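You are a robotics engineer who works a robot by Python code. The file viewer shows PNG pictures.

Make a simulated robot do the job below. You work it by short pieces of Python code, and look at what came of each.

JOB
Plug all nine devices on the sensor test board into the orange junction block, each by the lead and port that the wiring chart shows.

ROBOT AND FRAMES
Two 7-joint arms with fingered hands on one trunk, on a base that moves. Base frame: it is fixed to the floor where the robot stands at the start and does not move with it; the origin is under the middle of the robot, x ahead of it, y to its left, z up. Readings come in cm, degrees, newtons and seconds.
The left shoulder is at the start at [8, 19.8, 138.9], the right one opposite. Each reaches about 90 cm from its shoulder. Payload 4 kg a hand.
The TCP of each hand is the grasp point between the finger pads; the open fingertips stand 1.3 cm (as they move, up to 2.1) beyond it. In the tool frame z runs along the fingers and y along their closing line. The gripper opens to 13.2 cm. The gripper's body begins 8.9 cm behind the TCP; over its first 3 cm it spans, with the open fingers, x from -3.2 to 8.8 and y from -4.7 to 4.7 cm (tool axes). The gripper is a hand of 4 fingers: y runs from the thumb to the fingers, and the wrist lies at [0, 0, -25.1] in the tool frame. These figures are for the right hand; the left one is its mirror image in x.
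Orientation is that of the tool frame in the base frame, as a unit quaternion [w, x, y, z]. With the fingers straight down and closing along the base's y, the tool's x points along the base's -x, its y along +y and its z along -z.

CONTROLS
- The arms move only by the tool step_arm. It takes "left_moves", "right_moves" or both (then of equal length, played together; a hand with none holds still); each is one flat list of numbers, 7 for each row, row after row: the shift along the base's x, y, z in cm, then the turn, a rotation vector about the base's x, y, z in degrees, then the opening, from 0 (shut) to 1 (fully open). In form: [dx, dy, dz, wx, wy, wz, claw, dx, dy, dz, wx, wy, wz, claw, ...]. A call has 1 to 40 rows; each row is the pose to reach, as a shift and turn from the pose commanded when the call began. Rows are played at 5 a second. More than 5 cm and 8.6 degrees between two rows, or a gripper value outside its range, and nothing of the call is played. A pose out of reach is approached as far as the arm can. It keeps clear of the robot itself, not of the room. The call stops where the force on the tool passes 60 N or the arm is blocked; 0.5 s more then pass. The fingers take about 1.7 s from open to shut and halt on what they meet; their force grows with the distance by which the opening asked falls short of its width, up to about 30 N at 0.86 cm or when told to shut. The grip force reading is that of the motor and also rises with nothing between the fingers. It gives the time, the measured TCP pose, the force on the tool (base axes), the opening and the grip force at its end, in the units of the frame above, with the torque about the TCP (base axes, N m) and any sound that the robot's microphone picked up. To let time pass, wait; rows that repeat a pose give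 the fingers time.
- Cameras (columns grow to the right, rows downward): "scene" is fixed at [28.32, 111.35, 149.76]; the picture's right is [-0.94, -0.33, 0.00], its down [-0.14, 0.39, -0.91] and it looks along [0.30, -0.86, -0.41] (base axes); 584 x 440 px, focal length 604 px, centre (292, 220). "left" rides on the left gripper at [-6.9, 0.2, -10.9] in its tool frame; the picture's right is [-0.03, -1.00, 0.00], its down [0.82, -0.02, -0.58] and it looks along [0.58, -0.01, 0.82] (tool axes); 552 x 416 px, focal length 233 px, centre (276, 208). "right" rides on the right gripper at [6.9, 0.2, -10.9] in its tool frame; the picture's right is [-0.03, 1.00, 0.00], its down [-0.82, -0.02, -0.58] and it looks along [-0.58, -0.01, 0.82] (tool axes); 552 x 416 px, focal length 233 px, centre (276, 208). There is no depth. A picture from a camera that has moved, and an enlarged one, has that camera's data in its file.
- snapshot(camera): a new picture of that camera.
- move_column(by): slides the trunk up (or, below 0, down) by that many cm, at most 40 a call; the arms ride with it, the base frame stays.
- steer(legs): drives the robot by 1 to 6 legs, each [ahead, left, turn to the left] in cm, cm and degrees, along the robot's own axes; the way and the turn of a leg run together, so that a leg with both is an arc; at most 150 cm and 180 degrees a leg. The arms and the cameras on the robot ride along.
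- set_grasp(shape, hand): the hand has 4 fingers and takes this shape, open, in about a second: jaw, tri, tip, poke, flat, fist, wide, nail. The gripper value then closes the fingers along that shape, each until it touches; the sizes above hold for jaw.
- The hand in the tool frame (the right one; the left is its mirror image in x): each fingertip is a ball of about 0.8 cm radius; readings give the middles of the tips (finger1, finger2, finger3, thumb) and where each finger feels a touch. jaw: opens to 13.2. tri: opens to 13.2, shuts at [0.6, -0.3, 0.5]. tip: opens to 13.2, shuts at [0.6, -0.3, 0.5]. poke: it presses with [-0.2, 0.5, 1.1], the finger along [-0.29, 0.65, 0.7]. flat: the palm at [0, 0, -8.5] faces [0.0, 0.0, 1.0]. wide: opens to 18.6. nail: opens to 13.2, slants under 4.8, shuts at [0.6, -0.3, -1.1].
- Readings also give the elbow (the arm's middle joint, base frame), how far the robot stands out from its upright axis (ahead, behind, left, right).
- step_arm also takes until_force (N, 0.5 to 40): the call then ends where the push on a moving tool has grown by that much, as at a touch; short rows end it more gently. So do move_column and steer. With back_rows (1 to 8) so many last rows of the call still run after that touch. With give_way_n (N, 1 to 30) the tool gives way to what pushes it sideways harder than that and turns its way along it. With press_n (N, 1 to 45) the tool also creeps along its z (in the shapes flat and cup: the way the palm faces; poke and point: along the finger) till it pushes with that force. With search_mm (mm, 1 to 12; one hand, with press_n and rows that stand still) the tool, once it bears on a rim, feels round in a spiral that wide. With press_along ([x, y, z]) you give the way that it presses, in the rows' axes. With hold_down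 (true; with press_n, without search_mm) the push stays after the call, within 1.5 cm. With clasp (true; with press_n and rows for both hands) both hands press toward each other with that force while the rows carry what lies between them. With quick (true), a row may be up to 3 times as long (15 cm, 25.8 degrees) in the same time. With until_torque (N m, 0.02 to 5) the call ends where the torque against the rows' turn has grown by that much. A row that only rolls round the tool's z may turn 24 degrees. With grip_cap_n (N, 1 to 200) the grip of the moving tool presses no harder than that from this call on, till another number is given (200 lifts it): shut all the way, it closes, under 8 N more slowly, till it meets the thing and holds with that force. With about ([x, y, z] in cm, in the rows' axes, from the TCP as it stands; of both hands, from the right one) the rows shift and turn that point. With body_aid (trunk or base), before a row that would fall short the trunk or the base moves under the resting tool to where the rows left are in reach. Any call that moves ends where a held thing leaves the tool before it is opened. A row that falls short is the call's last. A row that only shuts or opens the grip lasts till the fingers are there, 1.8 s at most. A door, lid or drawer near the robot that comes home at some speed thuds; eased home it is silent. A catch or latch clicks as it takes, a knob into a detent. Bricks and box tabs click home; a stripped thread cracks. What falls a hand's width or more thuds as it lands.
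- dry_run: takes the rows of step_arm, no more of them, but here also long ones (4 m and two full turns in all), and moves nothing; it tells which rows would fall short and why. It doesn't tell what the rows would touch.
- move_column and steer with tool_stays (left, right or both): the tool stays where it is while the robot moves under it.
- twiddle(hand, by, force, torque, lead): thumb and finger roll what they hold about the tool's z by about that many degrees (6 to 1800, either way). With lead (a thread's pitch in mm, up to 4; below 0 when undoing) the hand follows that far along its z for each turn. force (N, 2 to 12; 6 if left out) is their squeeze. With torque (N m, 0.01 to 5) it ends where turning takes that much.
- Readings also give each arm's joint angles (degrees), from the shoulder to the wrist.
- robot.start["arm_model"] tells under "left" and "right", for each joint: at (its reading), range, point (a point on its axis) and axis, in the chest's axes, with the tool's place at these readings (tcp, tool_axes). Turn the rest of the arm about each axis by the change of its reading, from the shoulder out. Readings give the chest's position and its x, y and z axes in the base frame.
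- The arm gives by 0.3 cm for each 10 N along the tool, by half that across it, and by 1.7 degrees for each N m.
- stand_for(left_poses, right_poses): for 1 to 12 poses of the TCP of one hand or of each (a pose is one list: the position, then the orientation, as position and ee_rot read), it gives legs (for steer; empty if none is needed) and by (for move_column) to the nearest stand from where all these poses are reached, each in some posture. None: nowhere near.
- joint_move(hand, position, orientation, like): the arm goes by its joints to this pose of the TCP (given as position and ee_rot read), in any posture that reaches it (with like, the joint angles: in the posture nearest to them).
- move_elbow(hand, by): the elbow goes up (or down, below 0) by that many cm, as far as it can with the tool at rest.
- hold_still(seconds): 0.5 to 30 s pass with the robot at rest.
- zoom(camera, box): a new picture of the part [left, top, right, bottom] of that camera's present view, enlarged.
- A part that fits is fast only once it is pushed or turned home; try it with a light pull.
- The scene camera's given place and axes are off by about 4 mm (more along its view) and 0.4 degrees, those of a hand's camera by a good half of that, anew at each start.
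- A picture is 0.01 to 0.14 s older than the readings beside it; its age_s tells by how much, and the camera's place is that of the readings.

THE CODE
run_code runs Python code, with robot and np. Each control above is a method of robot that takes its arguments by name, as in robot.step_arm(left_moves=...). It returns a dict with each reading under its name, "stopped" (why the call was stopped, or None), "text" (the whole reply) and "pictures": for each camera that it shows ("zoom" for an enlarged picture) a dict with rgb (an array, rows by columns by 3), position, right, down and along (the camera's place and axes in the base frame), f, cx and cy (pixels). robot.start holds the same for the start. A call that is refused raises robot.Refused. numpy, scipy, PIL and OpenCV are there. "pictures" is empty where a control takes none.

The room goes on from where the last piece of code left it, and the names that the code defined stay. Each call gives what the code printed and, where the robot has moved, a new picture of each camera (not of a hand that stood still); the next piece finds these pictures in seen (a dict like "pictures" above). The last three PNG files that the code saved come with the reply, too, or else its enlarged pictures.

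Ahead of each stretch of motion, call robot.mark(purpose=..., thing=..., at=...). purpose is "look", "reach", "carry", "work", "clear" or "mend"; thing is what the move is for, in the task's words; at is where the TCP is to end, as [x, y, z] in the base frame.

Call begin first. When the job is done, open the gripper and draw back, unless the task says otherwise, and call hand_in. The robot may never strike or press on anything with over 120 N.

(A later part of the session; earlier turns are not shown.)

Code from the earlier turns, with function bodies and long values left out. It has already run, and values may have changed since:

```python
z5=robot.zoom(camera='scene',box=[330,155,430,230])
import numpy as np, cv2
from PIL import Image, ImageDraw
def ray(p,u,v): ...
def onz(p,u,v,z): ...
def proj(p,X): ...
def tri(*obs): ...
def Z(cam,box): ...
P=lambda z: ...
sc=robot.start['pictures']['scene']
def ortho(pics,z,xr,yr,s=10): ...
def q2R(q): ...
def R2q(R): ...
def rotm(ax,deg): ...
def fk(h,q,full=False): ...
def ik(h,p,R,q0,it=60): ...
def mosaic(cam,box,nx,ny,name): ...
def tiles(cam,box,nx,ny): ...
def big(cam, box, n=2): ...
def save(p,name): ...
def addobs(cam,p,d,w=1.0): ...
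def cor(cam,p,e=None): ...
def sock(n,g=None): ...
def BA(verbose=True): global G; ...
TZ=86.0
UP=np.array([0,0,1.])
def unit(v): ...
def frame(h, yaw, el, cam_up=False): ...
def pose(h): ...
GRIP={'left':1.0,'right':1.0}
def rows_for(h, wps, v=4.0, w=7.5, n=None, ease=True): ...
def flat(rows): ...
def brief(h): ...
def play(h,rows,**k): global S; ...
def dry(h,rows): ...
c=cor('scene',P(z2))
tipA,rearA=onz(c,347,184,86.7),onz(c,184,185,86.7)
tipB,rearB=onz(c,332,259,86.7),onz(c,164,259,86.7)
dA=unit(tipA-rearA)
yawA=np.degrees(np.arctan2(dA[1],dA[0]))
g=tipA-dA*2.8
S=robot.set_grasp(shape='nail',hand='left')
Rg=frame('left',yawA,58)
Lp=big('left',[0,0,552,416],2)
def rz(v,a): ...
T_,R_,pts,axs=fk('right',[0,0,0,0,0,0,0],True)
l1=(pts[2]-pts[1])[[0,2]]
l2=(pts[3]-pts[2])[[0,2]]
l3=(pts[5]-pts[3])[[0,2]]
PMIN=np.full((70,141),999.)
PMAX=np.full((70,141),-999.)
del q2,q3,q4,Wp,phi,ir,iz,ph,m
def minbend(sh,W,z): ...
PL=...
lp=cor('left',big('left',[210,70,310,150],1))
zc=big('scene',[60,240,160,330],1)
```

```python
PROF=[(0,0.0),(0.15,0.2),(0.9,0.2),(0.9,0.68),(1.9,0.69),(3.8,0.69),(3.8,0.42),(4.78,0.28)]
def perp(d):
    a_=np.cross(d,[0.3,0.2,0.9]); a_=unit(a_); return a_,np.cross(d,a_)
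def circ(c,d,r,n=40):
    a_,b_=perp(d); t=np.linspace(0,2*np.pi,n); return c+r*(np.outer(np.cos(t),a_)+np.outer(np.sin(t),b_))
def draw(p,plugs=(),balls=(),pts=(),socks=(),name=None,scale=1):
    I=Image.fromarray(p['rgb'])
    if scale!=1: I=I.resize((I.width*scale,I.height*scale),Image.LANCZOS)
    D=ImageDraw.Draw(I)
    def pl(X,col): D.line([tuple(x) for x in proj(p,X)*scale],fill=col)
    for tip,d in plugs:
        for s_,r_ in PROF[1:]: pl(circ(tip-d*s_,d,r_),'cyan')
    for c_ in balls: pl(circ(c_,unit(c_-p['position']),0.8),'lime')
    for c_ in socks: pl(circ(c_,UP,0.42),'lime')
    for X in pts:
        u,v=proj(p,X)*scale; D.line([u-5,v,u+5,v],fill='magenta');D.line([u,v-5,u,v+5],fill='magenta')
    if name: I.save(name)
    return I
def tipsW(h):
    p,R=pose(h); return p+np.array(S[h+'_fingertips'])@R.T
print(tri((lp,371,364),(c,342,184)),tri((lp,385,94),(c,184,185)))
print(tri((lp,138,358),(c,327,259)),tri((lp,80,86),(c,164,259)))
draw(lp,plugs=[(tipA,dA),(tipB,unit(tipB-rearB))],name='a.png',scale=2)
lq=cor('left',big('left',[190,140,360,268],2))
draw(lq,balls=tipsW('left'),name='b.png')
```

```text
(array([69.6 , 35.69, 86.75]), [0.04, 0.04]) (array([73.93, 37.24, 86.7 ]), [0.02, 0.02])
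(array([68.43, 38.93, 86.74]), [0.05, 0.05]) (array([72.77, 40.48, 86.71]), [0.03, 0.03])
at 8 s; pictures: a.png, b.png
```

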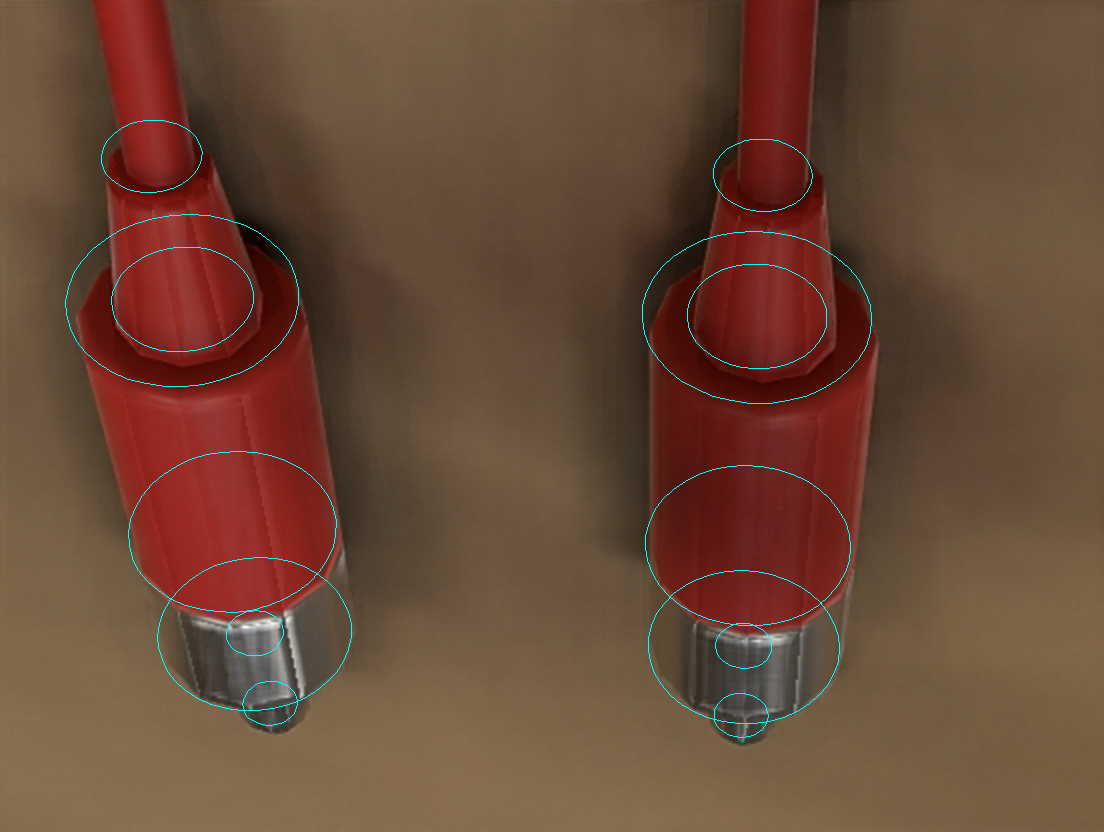

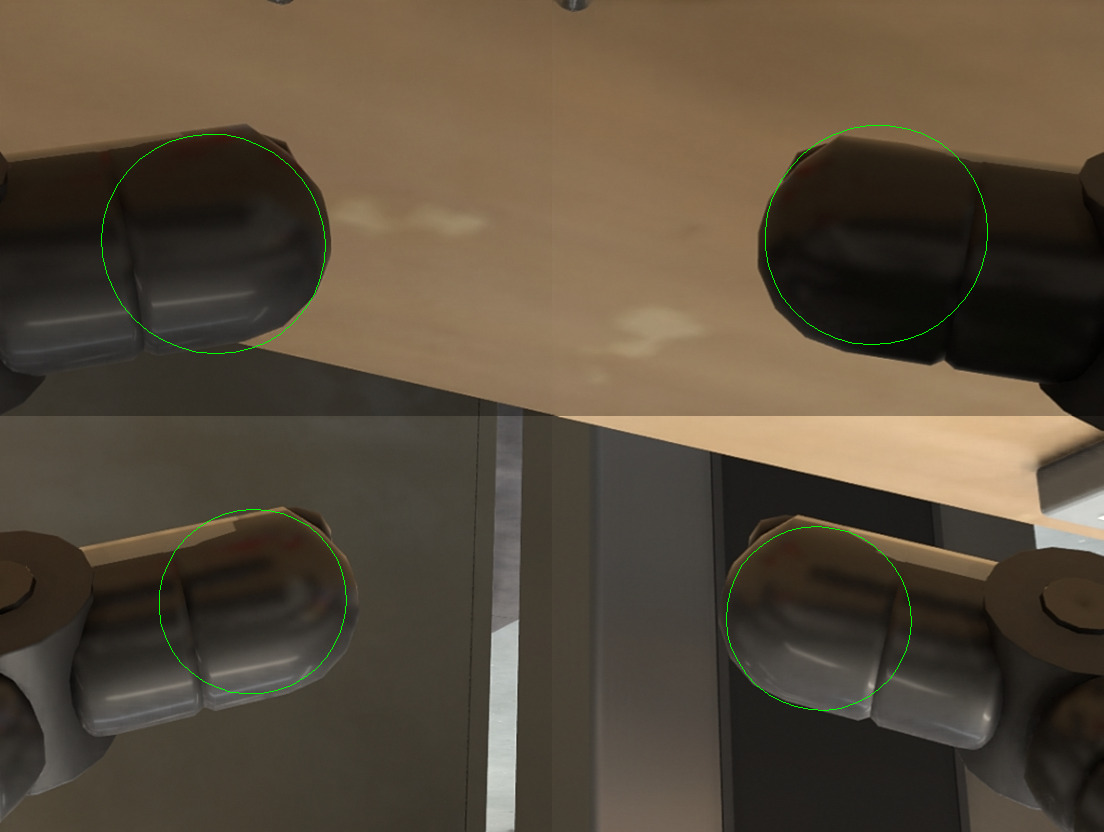

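```python
def pinch_off(h,cam_up_pick):
    # place of the pinching pair in the tool frame
    sgn=1 if h=='right' else -1
    return np.array([(-1.8 if cam_up_pick else 1.8)*sgn,0,0.5])
def pick_pose(h,tip,d,el,cam_up,s=4.4,zc=None):
    yaw=np.degrees(np.arctan2(d[1],d[0])); R=frame(h,yaw,el,cam_up)
    c_=tip-unit([d[0],d[1],0])*s; c_[2]=TZ+0.83 if zc is None else zc
    return c_-R@pinch_off(h,cam_up),R
tipA=np.array([69.45,35.64,86.7]); dA=unit([69.6-73.93,35.69-37.24,0])
pg,Rg=pick_pose('left',tipA,dA,42,False)
robot.mark(purpose='reach',thing='red lead, first plug',at=list(map(float,pg)))
S=robot.set_grasp(shape='jaw',hand='left'); GRIP['left']=1.0
S=robot.steer(legs=[[7,3,0]],tool_stays='left'); brief('left'); print(S['robot x, y, heading'])
rows=rows_for('left',[(pg+[0,0,2.5],Rg,0.15),(pg,Rg,0.15)]); dry('left',rows)
```

```text
left t 11.6 stopped None p [71.97 37.   92.89] z [-0.5  -0.19 -0.85] F [-0.7, -0.8, 1.4] gap 13.17 grip 0.0 q [22.7, 8.0, 57.9, 18.2, 111.5, 156.4, -159.7] chest [31.15, 3.04, 141.23]
[30.7, 3.05, 0.1]
8 rows: left hand would fall short: row 8 (row 8: the arm is stretched; short by 1.8 cm and 0.0 degrees; the last pose is in reach with the trunk moved by -5.0 cm; with body_aid the robot looks for a place from which the rows are in reach)
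left fingertips at the last pose, as now bent (base frame): [[71.1, 44.0, 86.8], [68.8, 43.2, 89.5], [73.8, 29.3, 89.5], [76.0, 30.0, 86.8]]
at 12 s; pictures: scene, right, left
```

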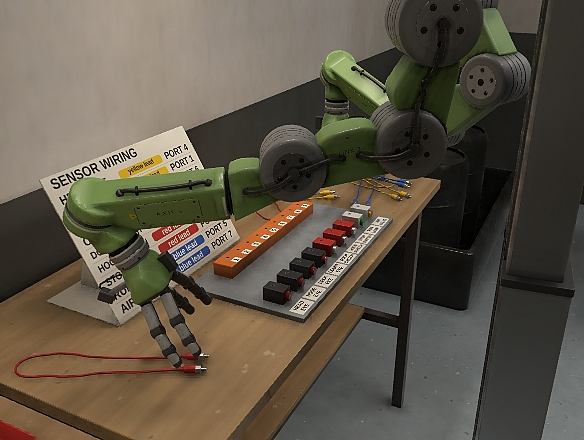

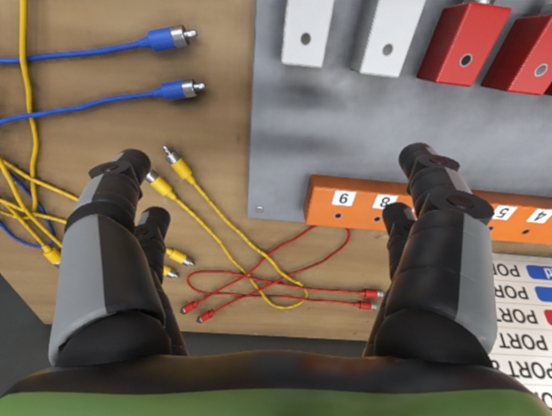

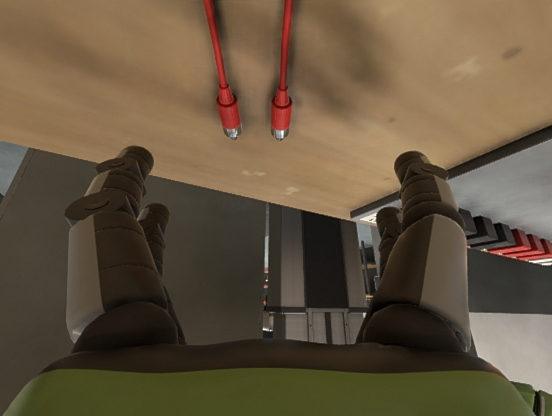

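```python
R2=big('right',[0,0,552,416],3); save(R2,'c.png')
S=robot.move_column(by=-4,tool_stays='both'); brief('left')
rows=rows_for('left',[(pg+[0,0,2.2],Rg,0.15),(pg,Rg,0.15)]); r=dry('left',rows)
if 'every row' in r['text']:
    play('left',rows_for('left',[(pg+[0,0,2.0],Rg,0.15)]))
    print(S['left_fingertips'])
    lq=cor('left',big('left',[196,90,356,210],2)); draw(lq,plugs=[(tipA,dA)],balls=tipsW('left'),name='a.png')
    sq=cor('scene',big('scene',[120,290,240,400],2)); draw(sq,plugs=[(tipA,dA)],balls=tipsW('left'),name='b.png')
```

```text
left t 13.8 stopped None p [71.92 36.9  93.01] z [-0.5  -0.19 -0.85] F [0.4, -0.4, 0.3] gap 13.17 grip 0.0 q [22.7, 7.5, 59.3, 18.2, 109.0, 159.3, -162.3] chest [31.07, 3.01, 140.62]
    right hand out of reach, approached as far as the arm can: row 1
8 rows: left hand would fall short: row 8 (row 8: the arm is stretched; short by 1.4 cm and 0.0 degrees; the last pose is in reach with the trunk moved by -5.0 cm; with body_aid the robot looks for a place from which the rows are in reach)
left fingertips at the last pose, as now bent (base frame): [[71.1, 44.1, 86.8], [68.8, 43.3, 89.5], [73.9, 29.4, 89.5], [76.1, 30.1, 86.8]]
at 14 s; pictures: scene, c.png
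```

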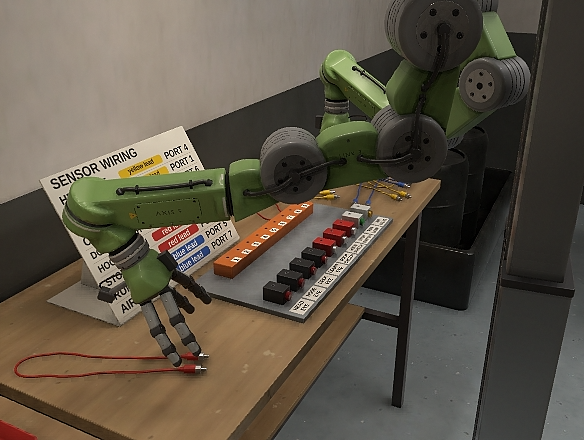

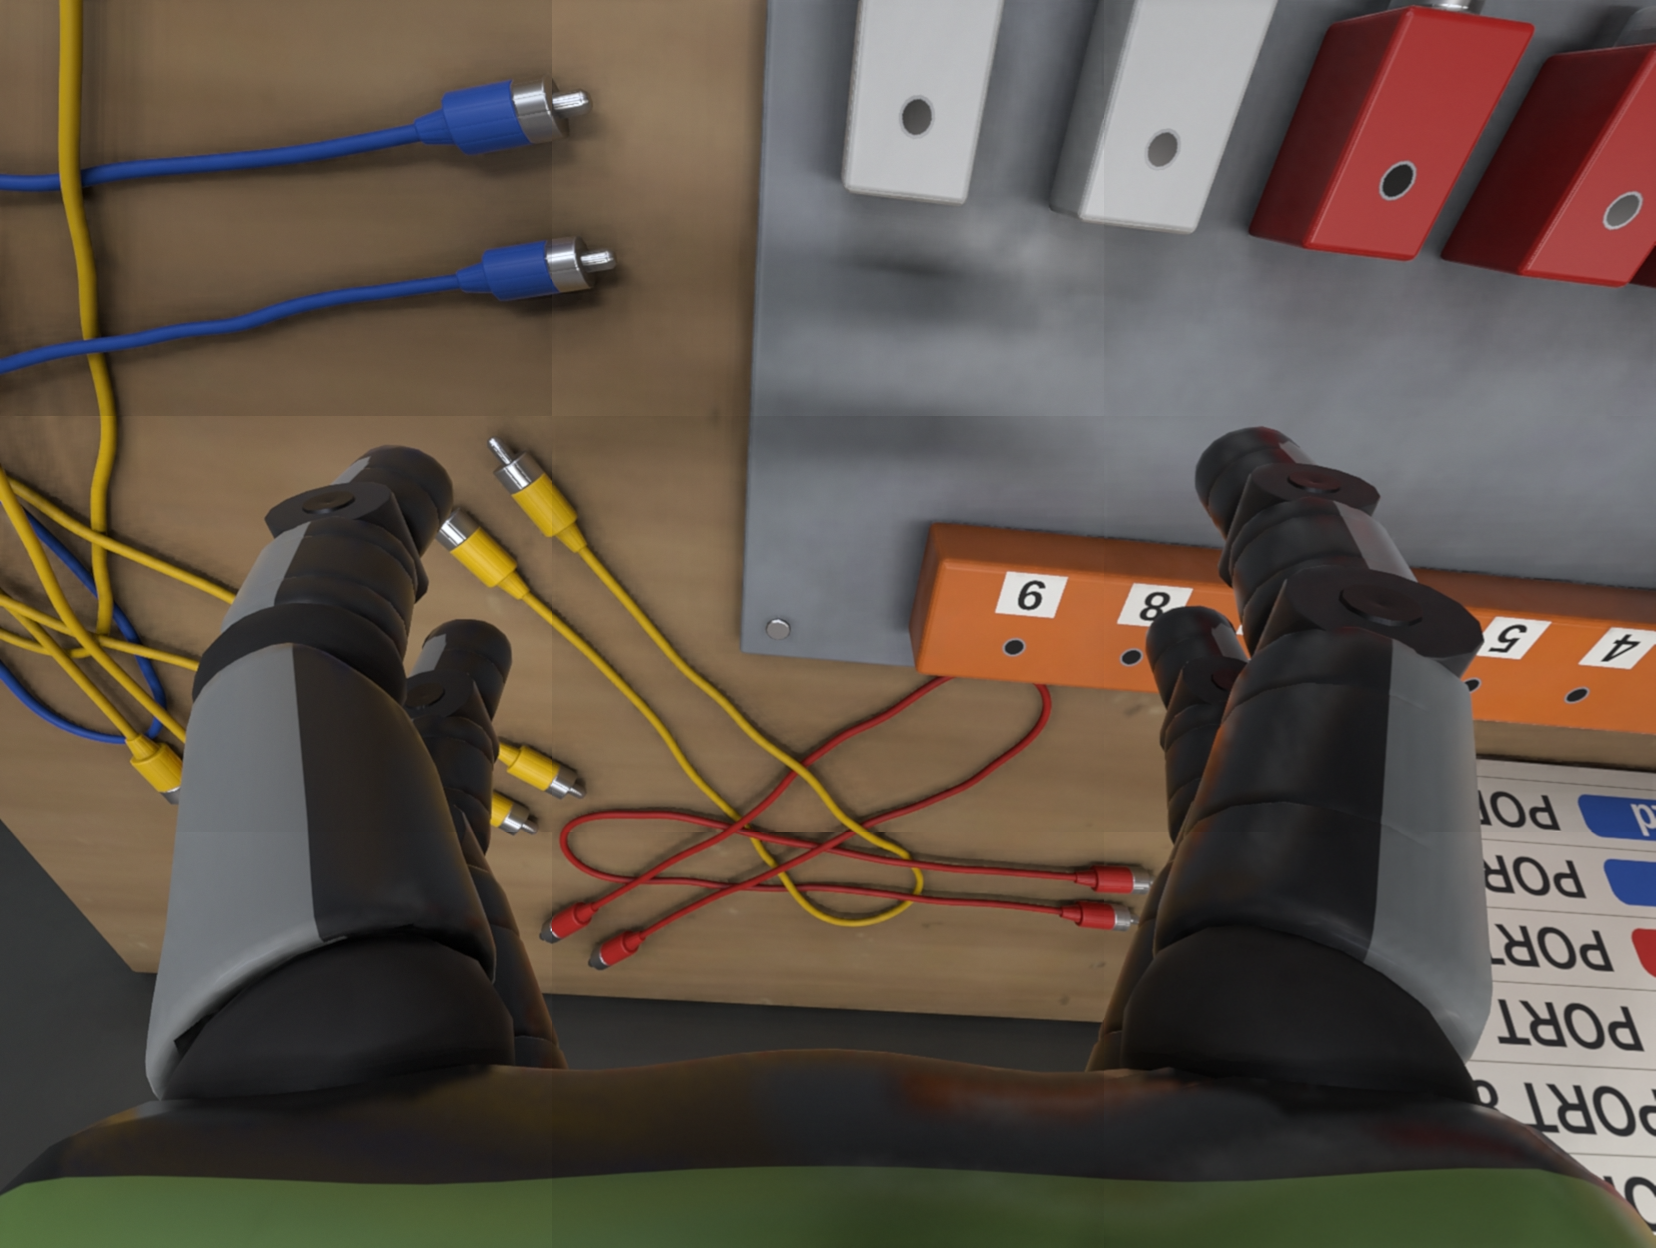

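```python
print(S['text'])
addobs('right',R2,{'AIR':(916.5,116.5),'RUN':(1162,149),'STOP':(1397,180),'HOOD':(1622.5,210),9:(1013.5,647.5),8:(1130,657),4:(1576,695)})
BA()
r2=cor('right',R2)
for uv in [(1150,882),(1078,877),(1135,919),(1062,911)]: print(onz(r2,*uv,86.7))
```

```text
t: 13.8
left_position: [71.92, 36.9, 93.01]
left_ee_rot: [-0.272, -0.17, 0.946, -0.049]
left_ft_force: [0.4, -0.4, 0.3]
left_wrist_torque: [0.02, 0.0, 0.01]
left_finger_gap: 13.17
left_grasp_force: 0.0
left_shape: jaw
left_fingertips: [[-1.79, 7.43, 0.47], [1.81, 7.41, 0.49], [1.83, -7.4, 0.53], [-1.76, -7.55, 0.66]]
left_joint angles: [22.7, 7.5, 59.3, 18.2, 109.0, 159.3, -162.3]
left_elbow: [56.25, 29.98, 120.76]
right_position: [67.13, -32.37, 98.84]
right_ee_rot: [0.0, 0.001, 1.0, 0.0]
right_ft_force: [-0.1, 0.3, -0.7]
right_wrist_torque: [-0.02, 0.0, -0.02]
right_finger_gap: 13.19
right_grasp_force: 0.1
right_shape: nail
right_fingertips: [[1.83, 7.43, 0.46], [-1.81, 7.51, 0.46], [-1.85, -7.39, 0.51], [1.79, -7.4, 0.49]]
right_joint angles: [28.7, -35.4, 69.7, 79.2, 61.7, -149.8, -57.1]
right_elbow: [40.97, -18.12, 114.98]
right hand out of reach, approached as far as the arm can: row 1
trunk travel left (down, up): [-81.6, 2.4]
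robot x, y, heading: [30.7, 3.05, 0.1]
stands out: [58.8, 27.5, 44.1, 43.5]
chest position: [31.07, 3.01, 140.62]
chest axes: [[1.0, -0.0024, -0.0018], [0.0024, 1.0, -0.0002], [0.0018, 0.0002, 1.0]]
G 7.439448546352858 [62.82 -7.4  90.22  5.69 76.98 -9.24 90.22  4.19] sd [0.16 0.15 0.16 0.02 0.16 0.16 0.17 0.01]
{'left': array([ 0.09, -0.01, -0.26, -0.14, -0.21,  0.3 ]), 'right': array([ 0.17, -0.14,  0.04, -0.06,  0.2 , -0.14]), 'scene': array([ 0.34,  0.23,  0.64,  0.45, -0.11, -0.18])}
rms 0.454867529595148 max 1.4535130599757018
per view [[ 0.   -0.   -0.01 -0.03 -0.04  0.06]
 [ 0.   -0.01 -0.01 -0.01 -0.01  0.02]
 [-0.    0.01 -0.03  0.03  0.07 -0.01]
 [ 0.01 -0.01  0.05 -0.03 -0.01 -0.04]]
[ 93.66 -15.29  86.7 ]
[ 93.11 -19.27  86.7 ]
[ 97.15 -15.31  86.7 ]
[ 96.24 -19.6   86.7 ]
at 14 s; pictures: none, as the robot has not moved
```

```python
play('left',rows_for('left',[(pg+[0,0,6.0],Rg,0.15)]))
S=robot.move_column(by=-4); brief('left'); print(S['right_position'])
print(S['left_fingertips'])
lq=cor('left',big('left',[196,90,356,210],2)); draw(lq,plugs=[(tipA,dA)],balls=tipsW('left'),name='a.png')
sq=cor('scene',big('scene',[120,290,240,400],2)); draw(sq,plugs=[(tipA,dA)],balls=tipsW('left'),name='b.png')
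print(pg)
```

```text
left t 16.1 stopped None p [73.04 37.08 94.25] z [-0.7  -0.25 -0.67] F [-0.3, 0.3, 0.0] gap 2.26 grip 0.1 q [22.0, 41.0, 27.7, 1.3, 104.9, 163.1, -165.6] chest [31.07, 2.98, 140.52]
    left joints allow a turn about the tool's z of: [0.0, -330.0]
left t 17.2 stopped None p [72.78 37.   90.44] z [-0.7  -0.25 -0.67] F [0.7, 0.2, -0.1] gap 2.0 grip 0.1 q [21.9, 40.7, 27.3, 2.3, 104.0, 164.1, -166.5] chest [30.95, 3.03, 136.67]
[66.99, -32.26, 94.88]
[[-1.79, 1.87, 0.49], [1.84, 1.82, 0.6], [1.77, -1.8, 0.41], [-1.83, -1.79, 0.54]]
[72.81 36.84 88.5 ]
at 17 s; pictures: scene, right, left, a.png, b.png
```

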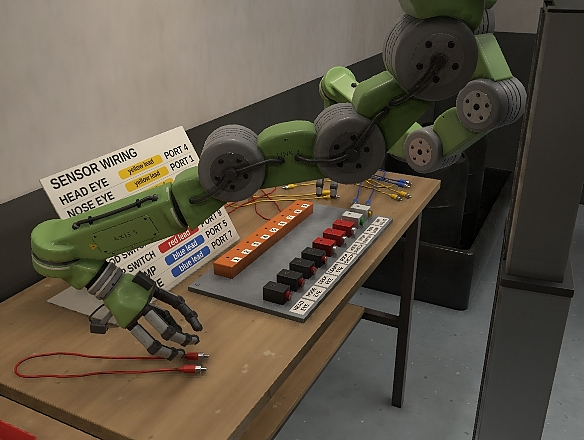

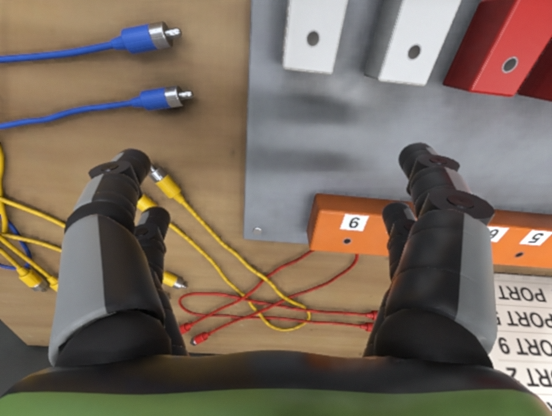

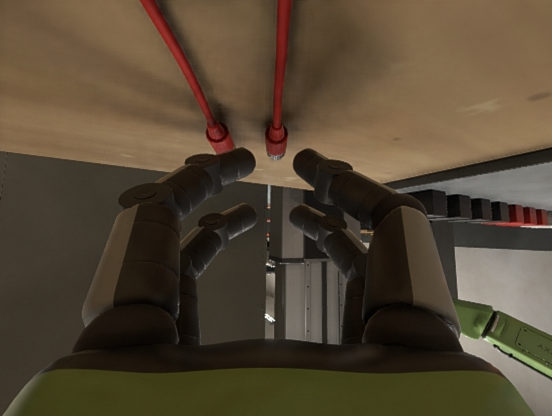

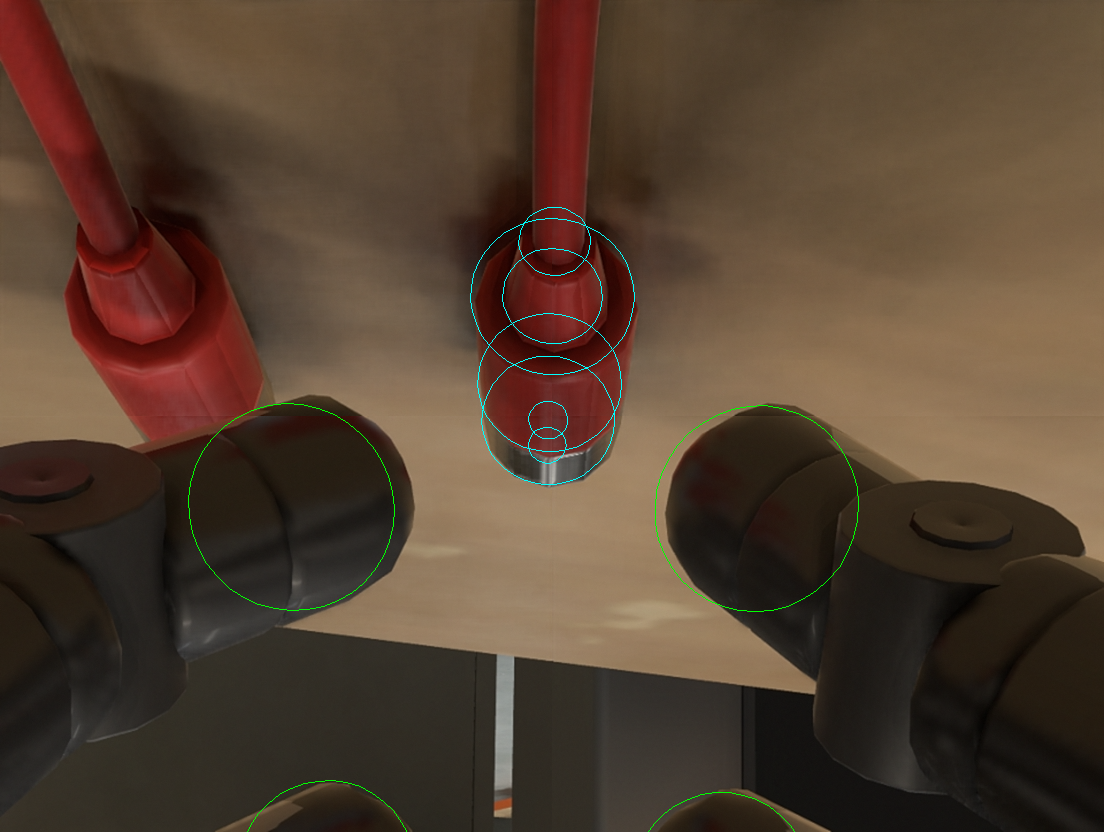

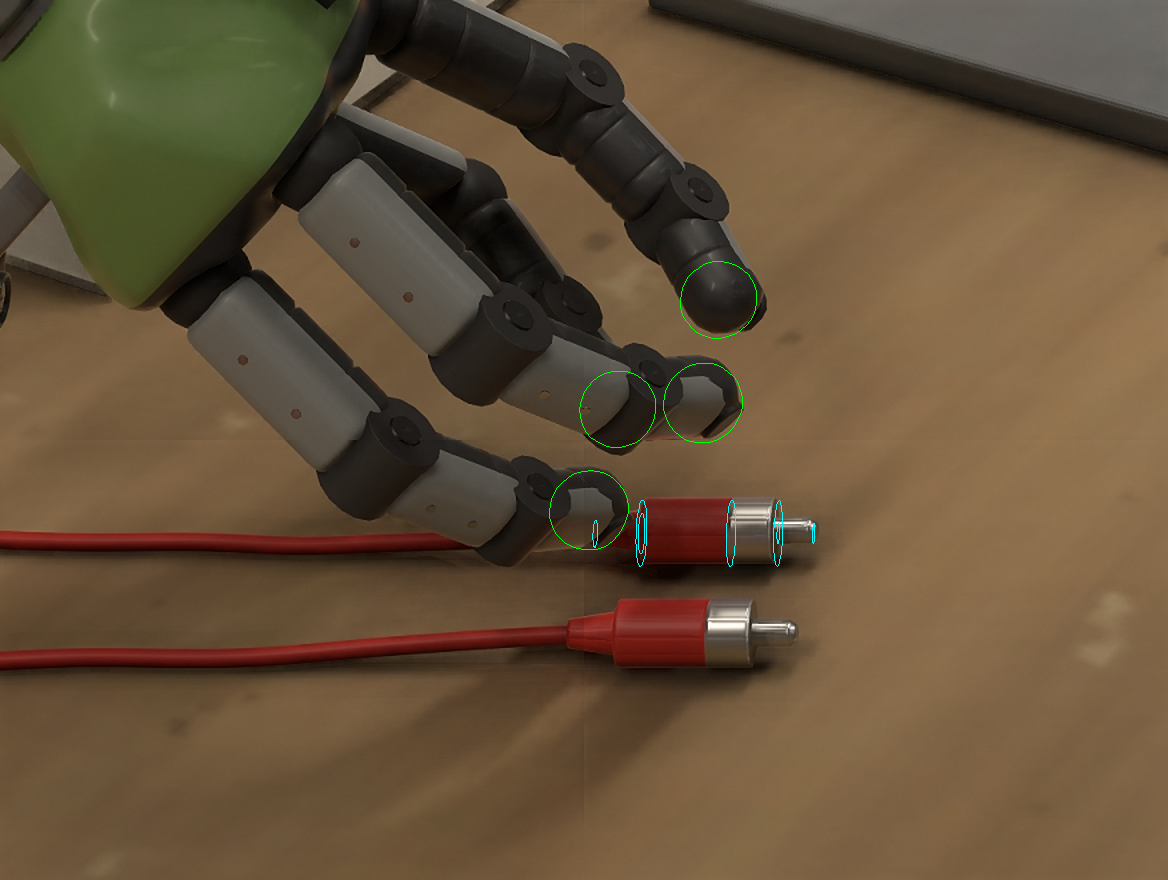

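```python
rows=rows_for('left',[(pg+[0,0.05,0.6],Rg,0.12),(pg+[0,0.05,-0.3],Rg,0.12)],v=0.35,ease=False); r=dry('left',rows)
if 'every row' in r['text']:
    play('left',rows,until_force=2.5)
    print(tipsW('left'),S['left_wrist_torque'])
    lq=cor('left',big('left',[196,110,356,230],1)); draw(lq,balls=tipsW('left'),name='a.png',scale=2)
    sq=cor('scene',big('scene',[140,320,230,390],1)); draw(sq,plugs=[(tipA,dA)],name='b.png',scale=2)
```

```text
7 rows: every row is in reach
left fingertips at the last pose, as now bent (base frame): [[73.1, 38.8, 86.5], [70.8, 38.0, 89.2], [72.1, 34.6, 89.2], [74.3, 35.4, 86.5]]
left t 19.2 stopped stopped in row 7 (left hand): the force on the tool changed by as much as was asked; the commanded pose now lies on the row's line, as far along as the tool got p [72.91 36.72 88.63] z [-0.7  -0.25 -0.67] F [-0.1, -0.1, 1.0] gap 1.57 grip 0.1 q [21.8, 43.9, 17.6, 7.6, 108.4, 159.5, -162.0] chest [31.07, 3.02, 137.0]
    left_touch: [[-2.25, 1.4, 1.39], -, -, [-2.34, -1.75, 1.42]]
    left joints allow a turn about the tool's z of: [10.0, -330.0]
    stopped in row 7 (left hand): the force on the tool changed by as much as was asked; the commanded pose now lies on the row's line, as far along as the tool got
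[[73.17 38.45 86.92]
 [70.88 37.65 89.63]
 [72.01 34.69 89.62]
 [74.24 35.51 86.97]] [-0.01, 0.0, -0.03]
at 19 s; pictures: scene, left, a.png, b.png
```

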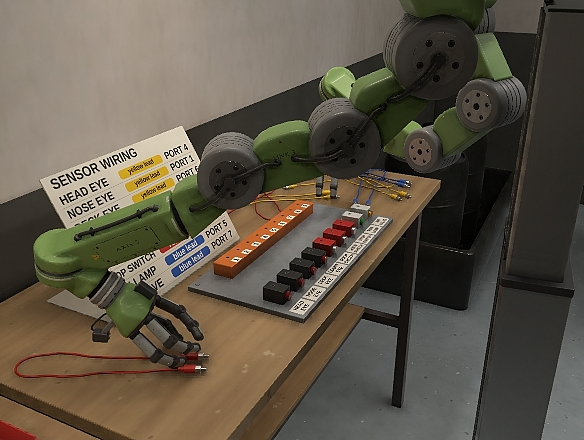

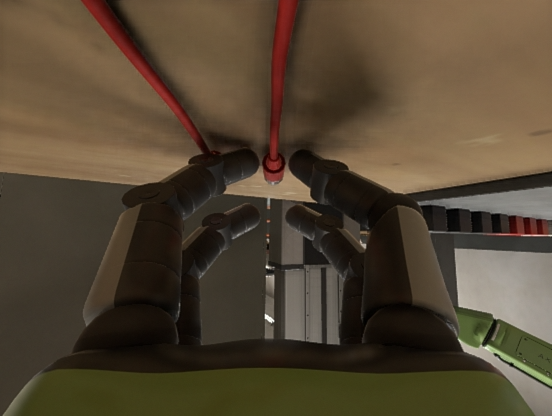

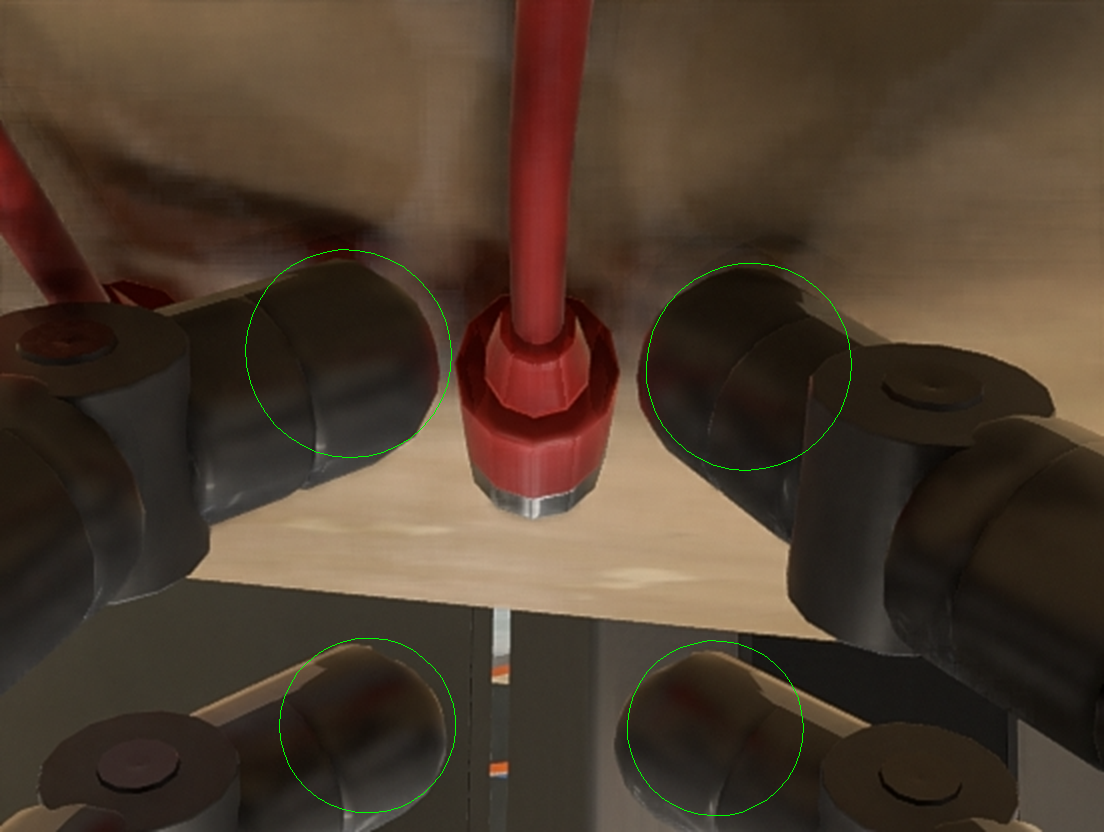

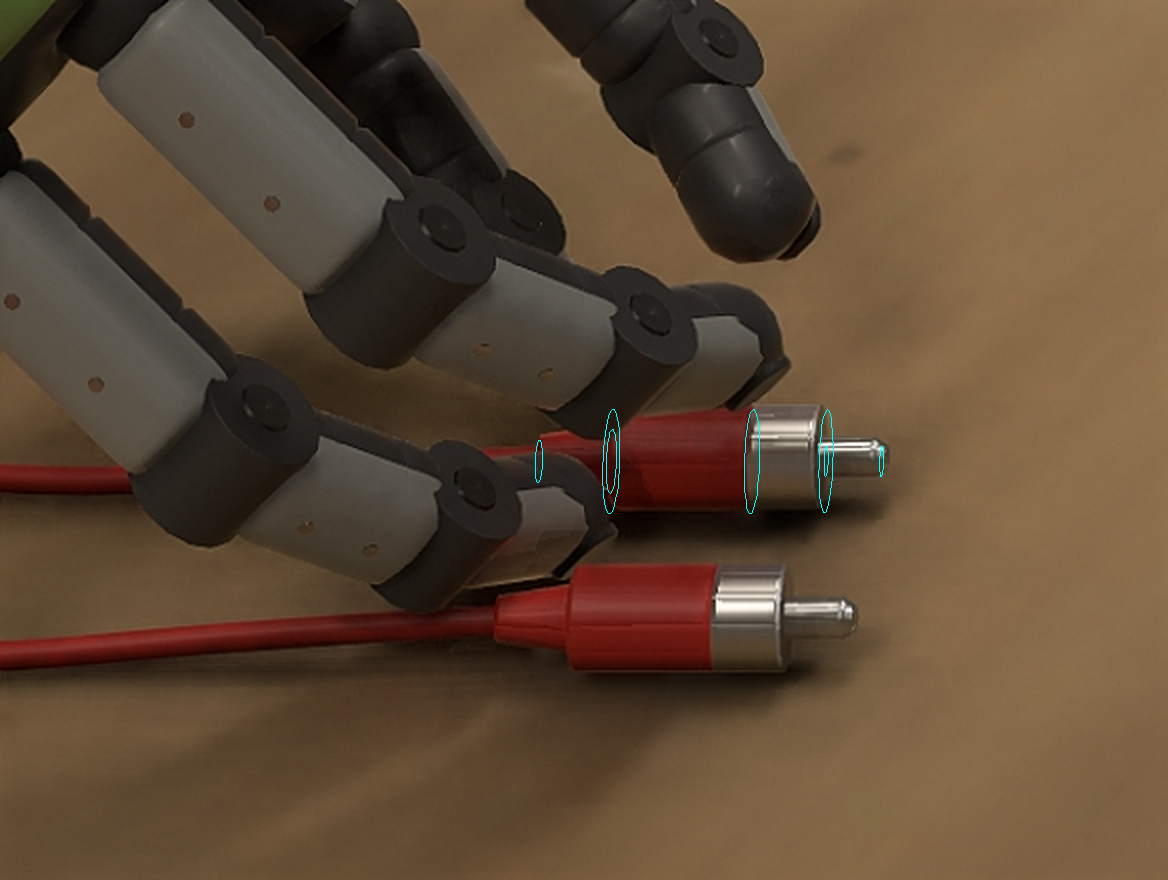

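```python
play('left',[[0,0,0,0,0,0,0.0]]*2,grip_cap_n=20)
print(S['left_fingertips'])
lq=cor('left',big('left',[216,120,336,210],1)); draw(lq,name='a.png',scale=2)
sq=cor('scene',big('scene',[140,320,230,390],1)); draw(sq,plugs=[(tipA,dA)],name='b.png',scale=2)
```

```text
left t 20.1 stopped None p [72.92 36.83 88.76] z [-0.7  -0.25 -0.67] F [1.3, -0.8, 1.3] gap 0.0 grip 13.6 q [21.8, 43.9, 17.6, 7.6, 108.4, 159.5, -162.0] chest [31.02, 3.0, 137.01]
    left_touch: [[-2.12, 0.66, 1.12], -, -, [-2.02, -0.37, 0.94]]
    left joints allow a turn about the tool's z of: [10.0, -330.0]
[[-1.85, 1.08, 0.57], [1.83, 0.69, 0.53], [1.78, -0.67, 0.62], [-1.84, -0.9, 0.55]]
at 20 s; pictures: scene, left, a.png, b.png
```

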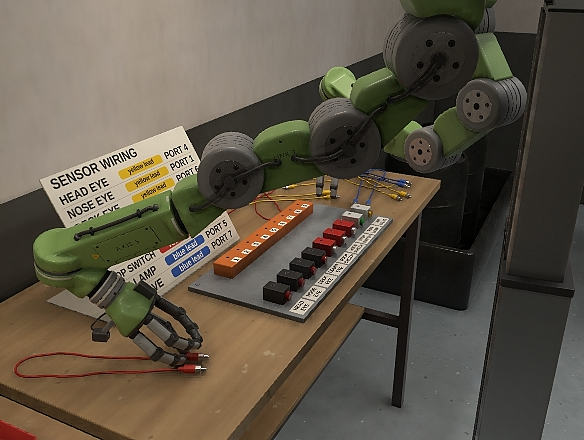

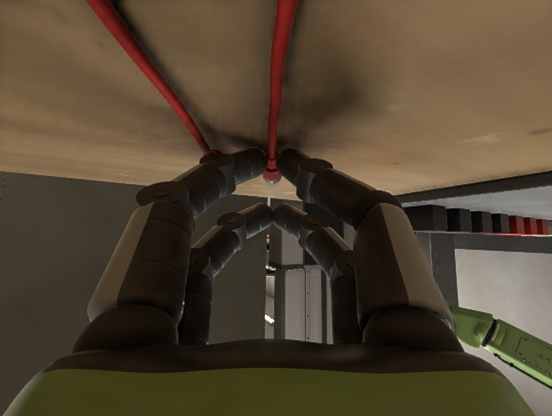

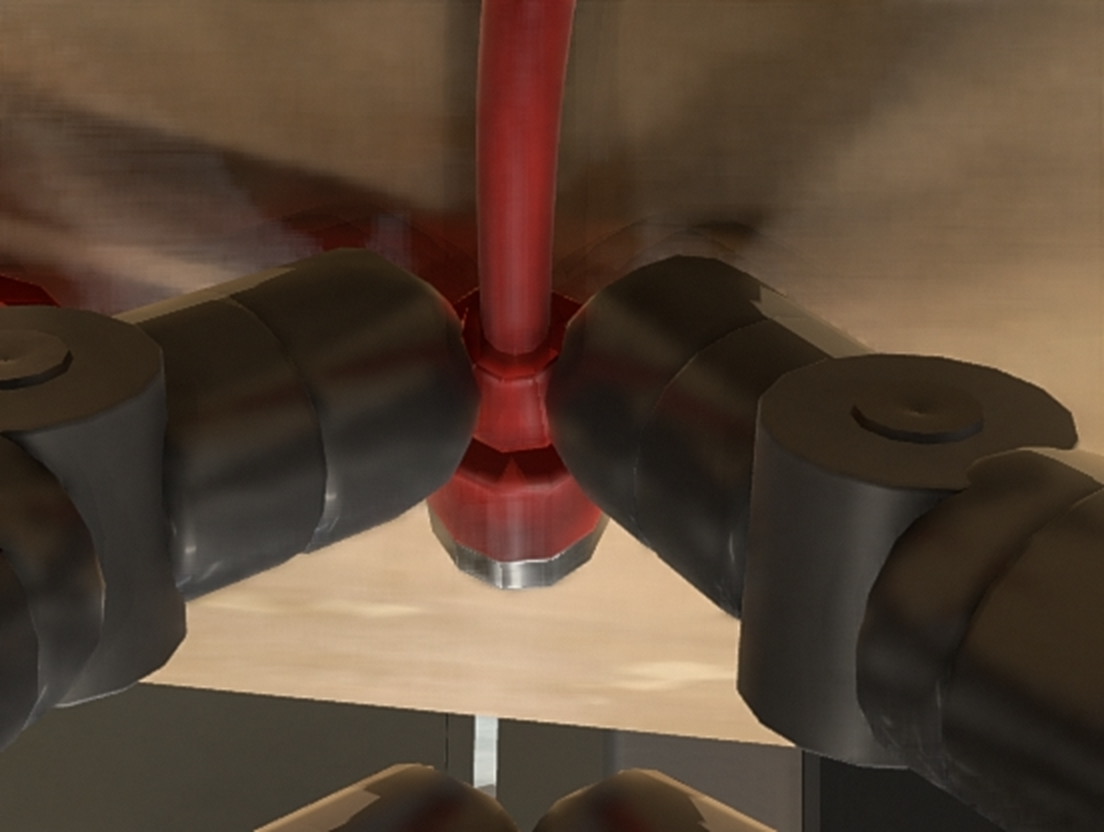

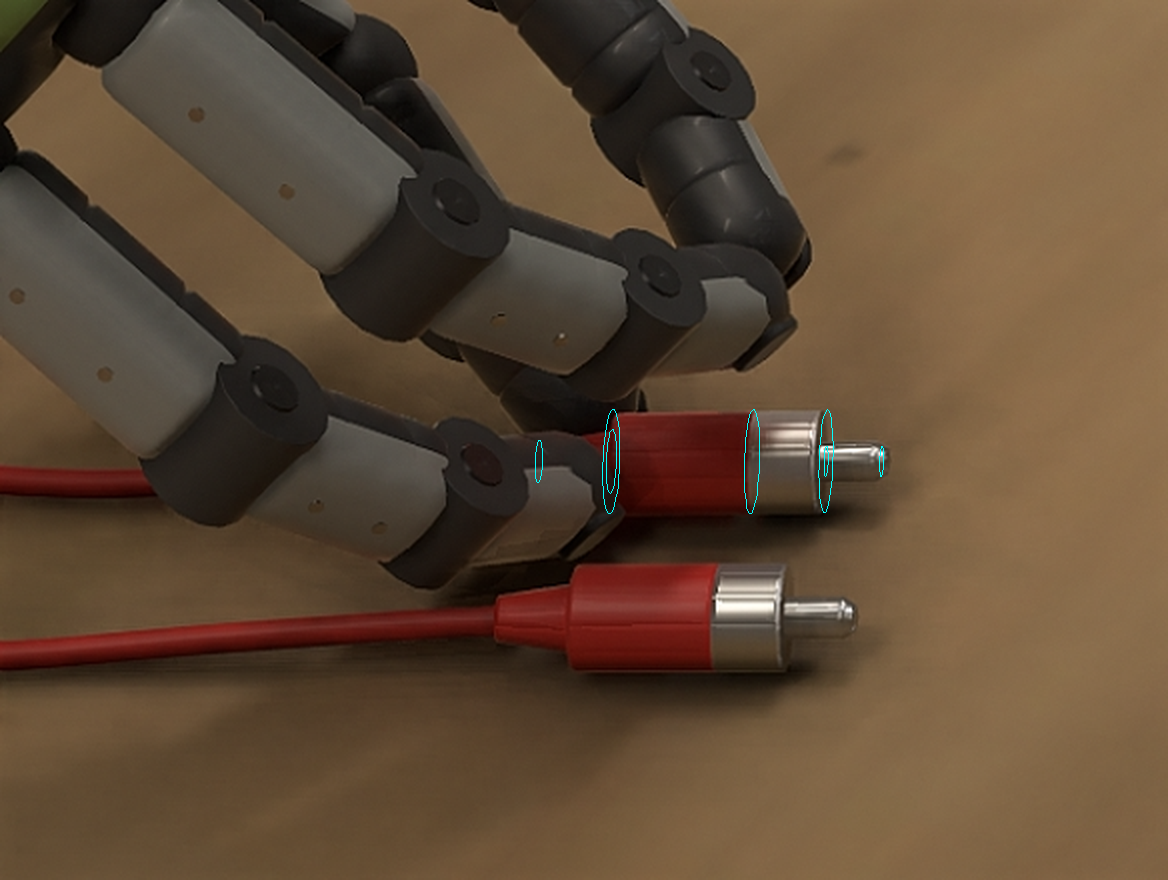

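```python
robot.mark(purpose='carry',thing='red lead, first plug to port 2',at=list(map(float,sock(2)+[0,0,3])))
p,R=pose('left')
play('left',rows_for('left',[(p+[-0.5,-0.2,4],R,0.0)],v=1.0))
print(S['left_fingertips'])
lq=cor('left',big('left',[216,120,336,210],1)); draw(lq,name='a.png',scale=2)
p2,R2_=pose('left')
sq=cor('scene',big('scene',[140,305,230,375],1)); draw(sq,plugs=[(tipA+p2-p,dA)],name='b.png',scale=2)
```

```text
left t 21.2 stopped None p [72.83 36.83 90.31] z [-0.7  -0.25 -0.67] F [0.0, -0.4, 0.3] gap 0.0 grip 14.2 q [21.8, 40.5, 28.2, 0.9, 106.7, 161.4, -163.8] chest [31.03, 3.01, 137.01]
    left hand out of reach, approached as far as the arm can: row 3 (row 3: joint 4, 6 at its end (1 is at the shoulder); short by 0.4 cm and 0.0 degrees)
    left joints allow a turn about the tool's z of: [0.0, -330.0]
[[-1.82, 0.53, 0.31], [1.79, 0.55, 0.4], [1.85, -0.53, 0.41], [-1.78, -0.32, 0.43]]
at 21 s; pictures: scene, left, a.png, b.png
```

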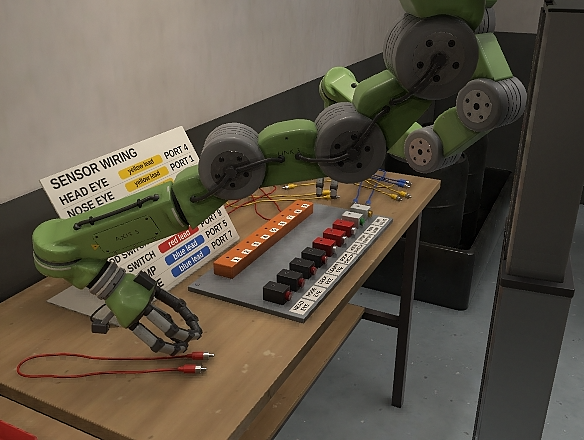

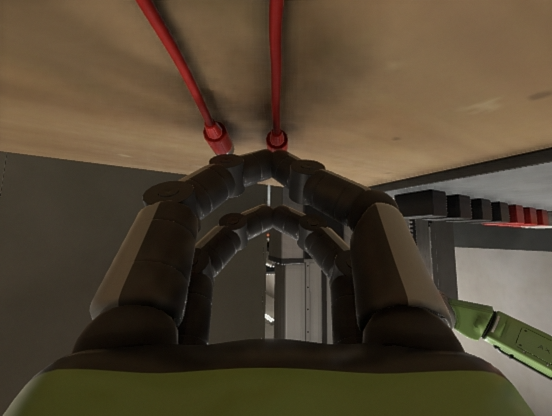

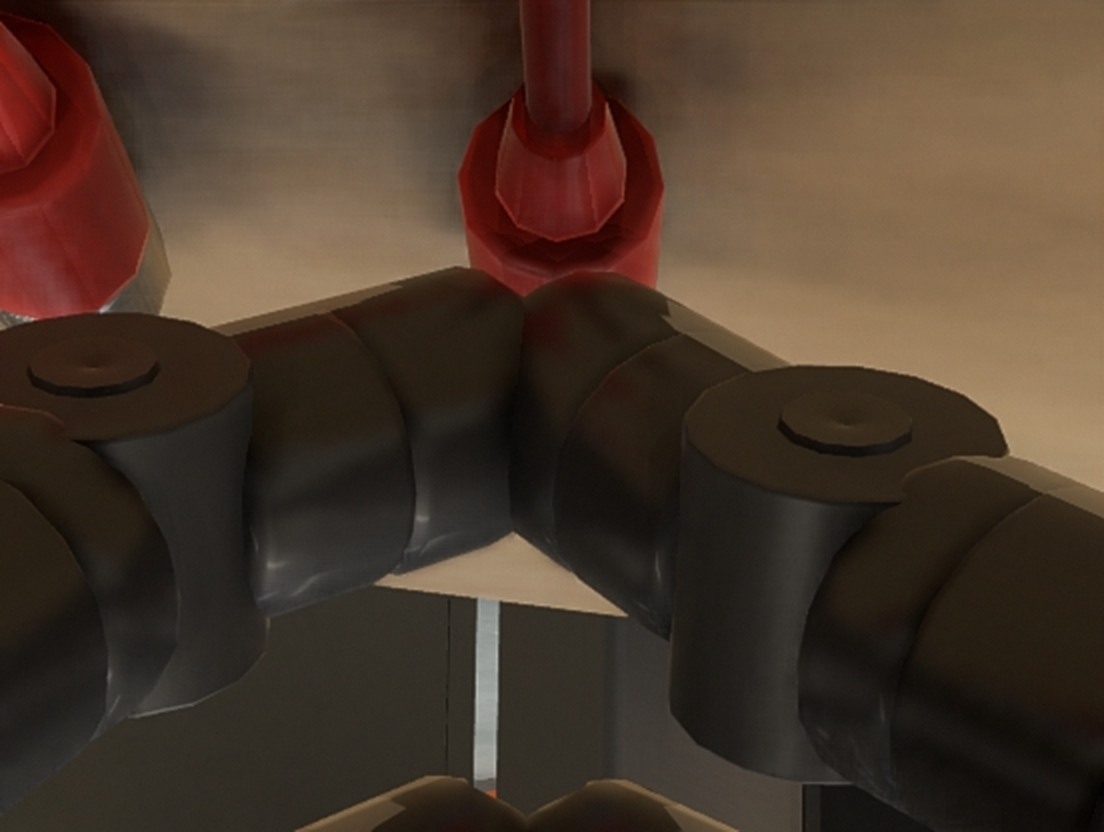

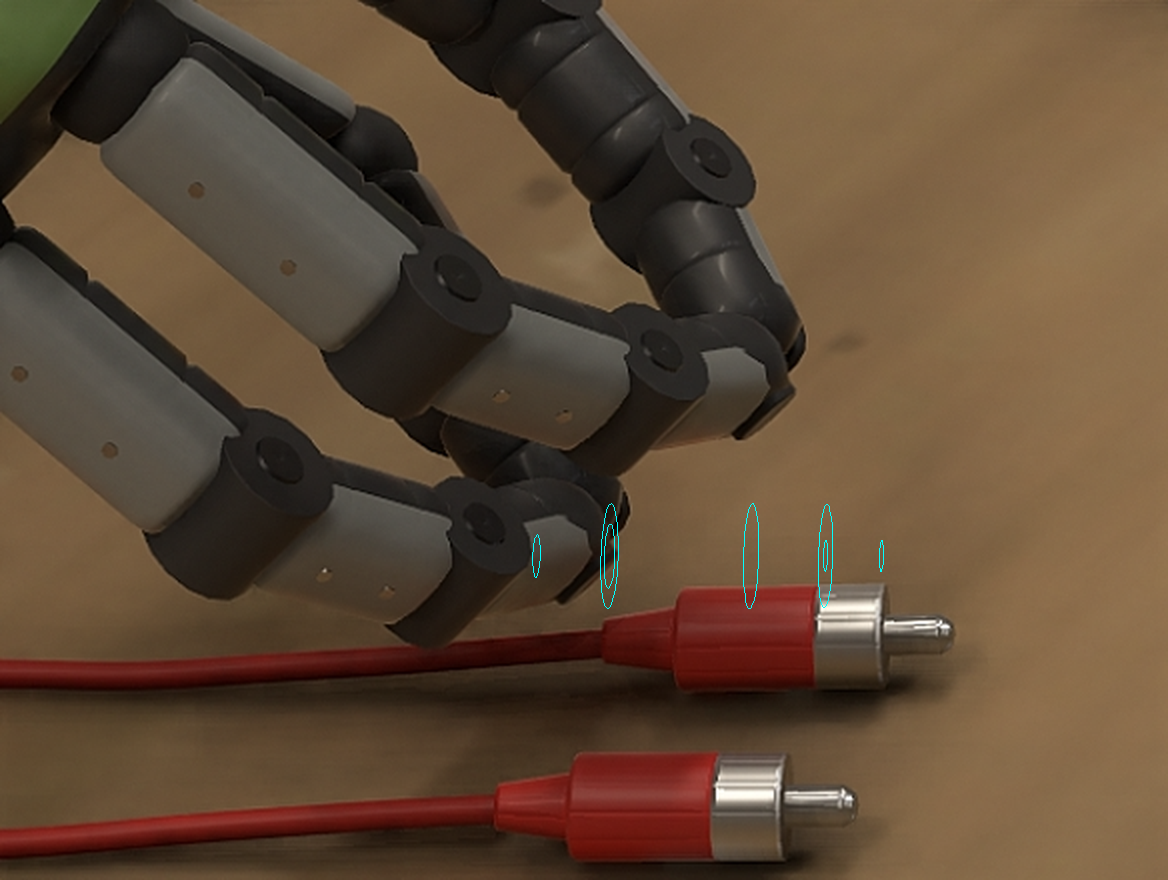

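```python
TZ=85.98
tipA=onz(sq,954/2,633/2,TZ+.69); rearA=onz(sq,604/2,641/2,TZ+.69); dA=unit(tipA-rearA); print(tipA,rearA,dA)
print('hand cam shoulder',tri((lq,561/2,192/2),(sq,676/2,638/2)), tipA-3.8*dA)
# outline of the hand's back from the first picture (left hand upright at x 49.6, TCP z 98.7)
def ony(p,u,v,y):
    o,d=ray(p,u,v); return o+d*(y-o[1])/d[1]
z3s=Z('scene',[215,140,425,240])
z5c=cor('scene',P(z5))
for n,(u,v,y) in dict(boxtop=(449,20,-4.5),boxbot=(447,108,-4.5),palm=(390,150,-3),fing=(362,178,0)).items(): print(n,ony(z5c,u,v,y)-[49.63,-5.55,98.7])
s0=cor('scene',sc)
for n,(u,v,y) in dict(ring=(399,140,-4.5),ringL=(369,140,-6.5),wr=(394,118,-4.5),wrL=(363,105,-6.5)).items(): print(n,ony(s0,u,v,y)-[49.63,-5.55,98.7])
# knuckles in the tool frame
lf=cor('left',seen['left']); p,R=pose('left')
for uv in [(319,162),(357,211),(226,160),(156,192)]:
    o,d=ray(lf,*uv); o=R.T@(o-p); d=R.T@d; print(uv,o+d*(-2.8-o[0])/d[0])
def vpick(h,tip,d,s=3.1,zc=None):
    # upright hand, camera on the cord side, pinch by the pair on the pin side
    R=frame(h,np.degrees(np.arctan2(d[1],d[0])),90,False)
    c_=tip-unit([d[0],d[1],0])*s; c_[2]=TZ+0.95 if zc is None else zc
    return c_-R@pinch_off(h,True),R
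pg,Rg=vpick('left',tipA,dA); print(pg)
dry('left',rows_for('left',[(pg+[0,0,3.5],Rg,0.14),(pg,Rg,0.14)]))
```

```text
[68.85 34.99 86.67] [73.24 36.74 86.67] [-0.93 -0.37  0.  ]
hand cam shoulder (array([72.23, 36.47, 86.91]), [0.11, 0.11]) [72.38 36.4  86.67]
boxtop [-4.84  1.05 13.73]
boxbot [-5.02  1.05 10.6 ]
palm [-3.43  2.55  9.4 ]
fing [-3.04  5.55  9.39]
ring [-3.02  1.05 17.27]
ringL [ 3.37 -0.95 16.1 ]
wr [-1.73  1.05 21.55]
wrL [ 4.97 -0.95 23.13]
(319, 162) [-2.8  -1.94 -2.11]
(357, 211) [-2.8  -2.56 -5.6 ]
(226, 160) [-2.8   1.99 -2.06]
(156, 192) [-2.8   3.83 -4.7 ]
[73.4  36.81 87.43]
9 rows: every row is in reach
left fingertips at the last pose, as now bent (base frame): [[74.8, 37.9, 87.1], [71.5, 36.5, 87.0], [71.9, 35.6, 87.0], [75.1, 37.1, 87.0]]
at 21 s; pictures: scene, 116_zoom.png
```

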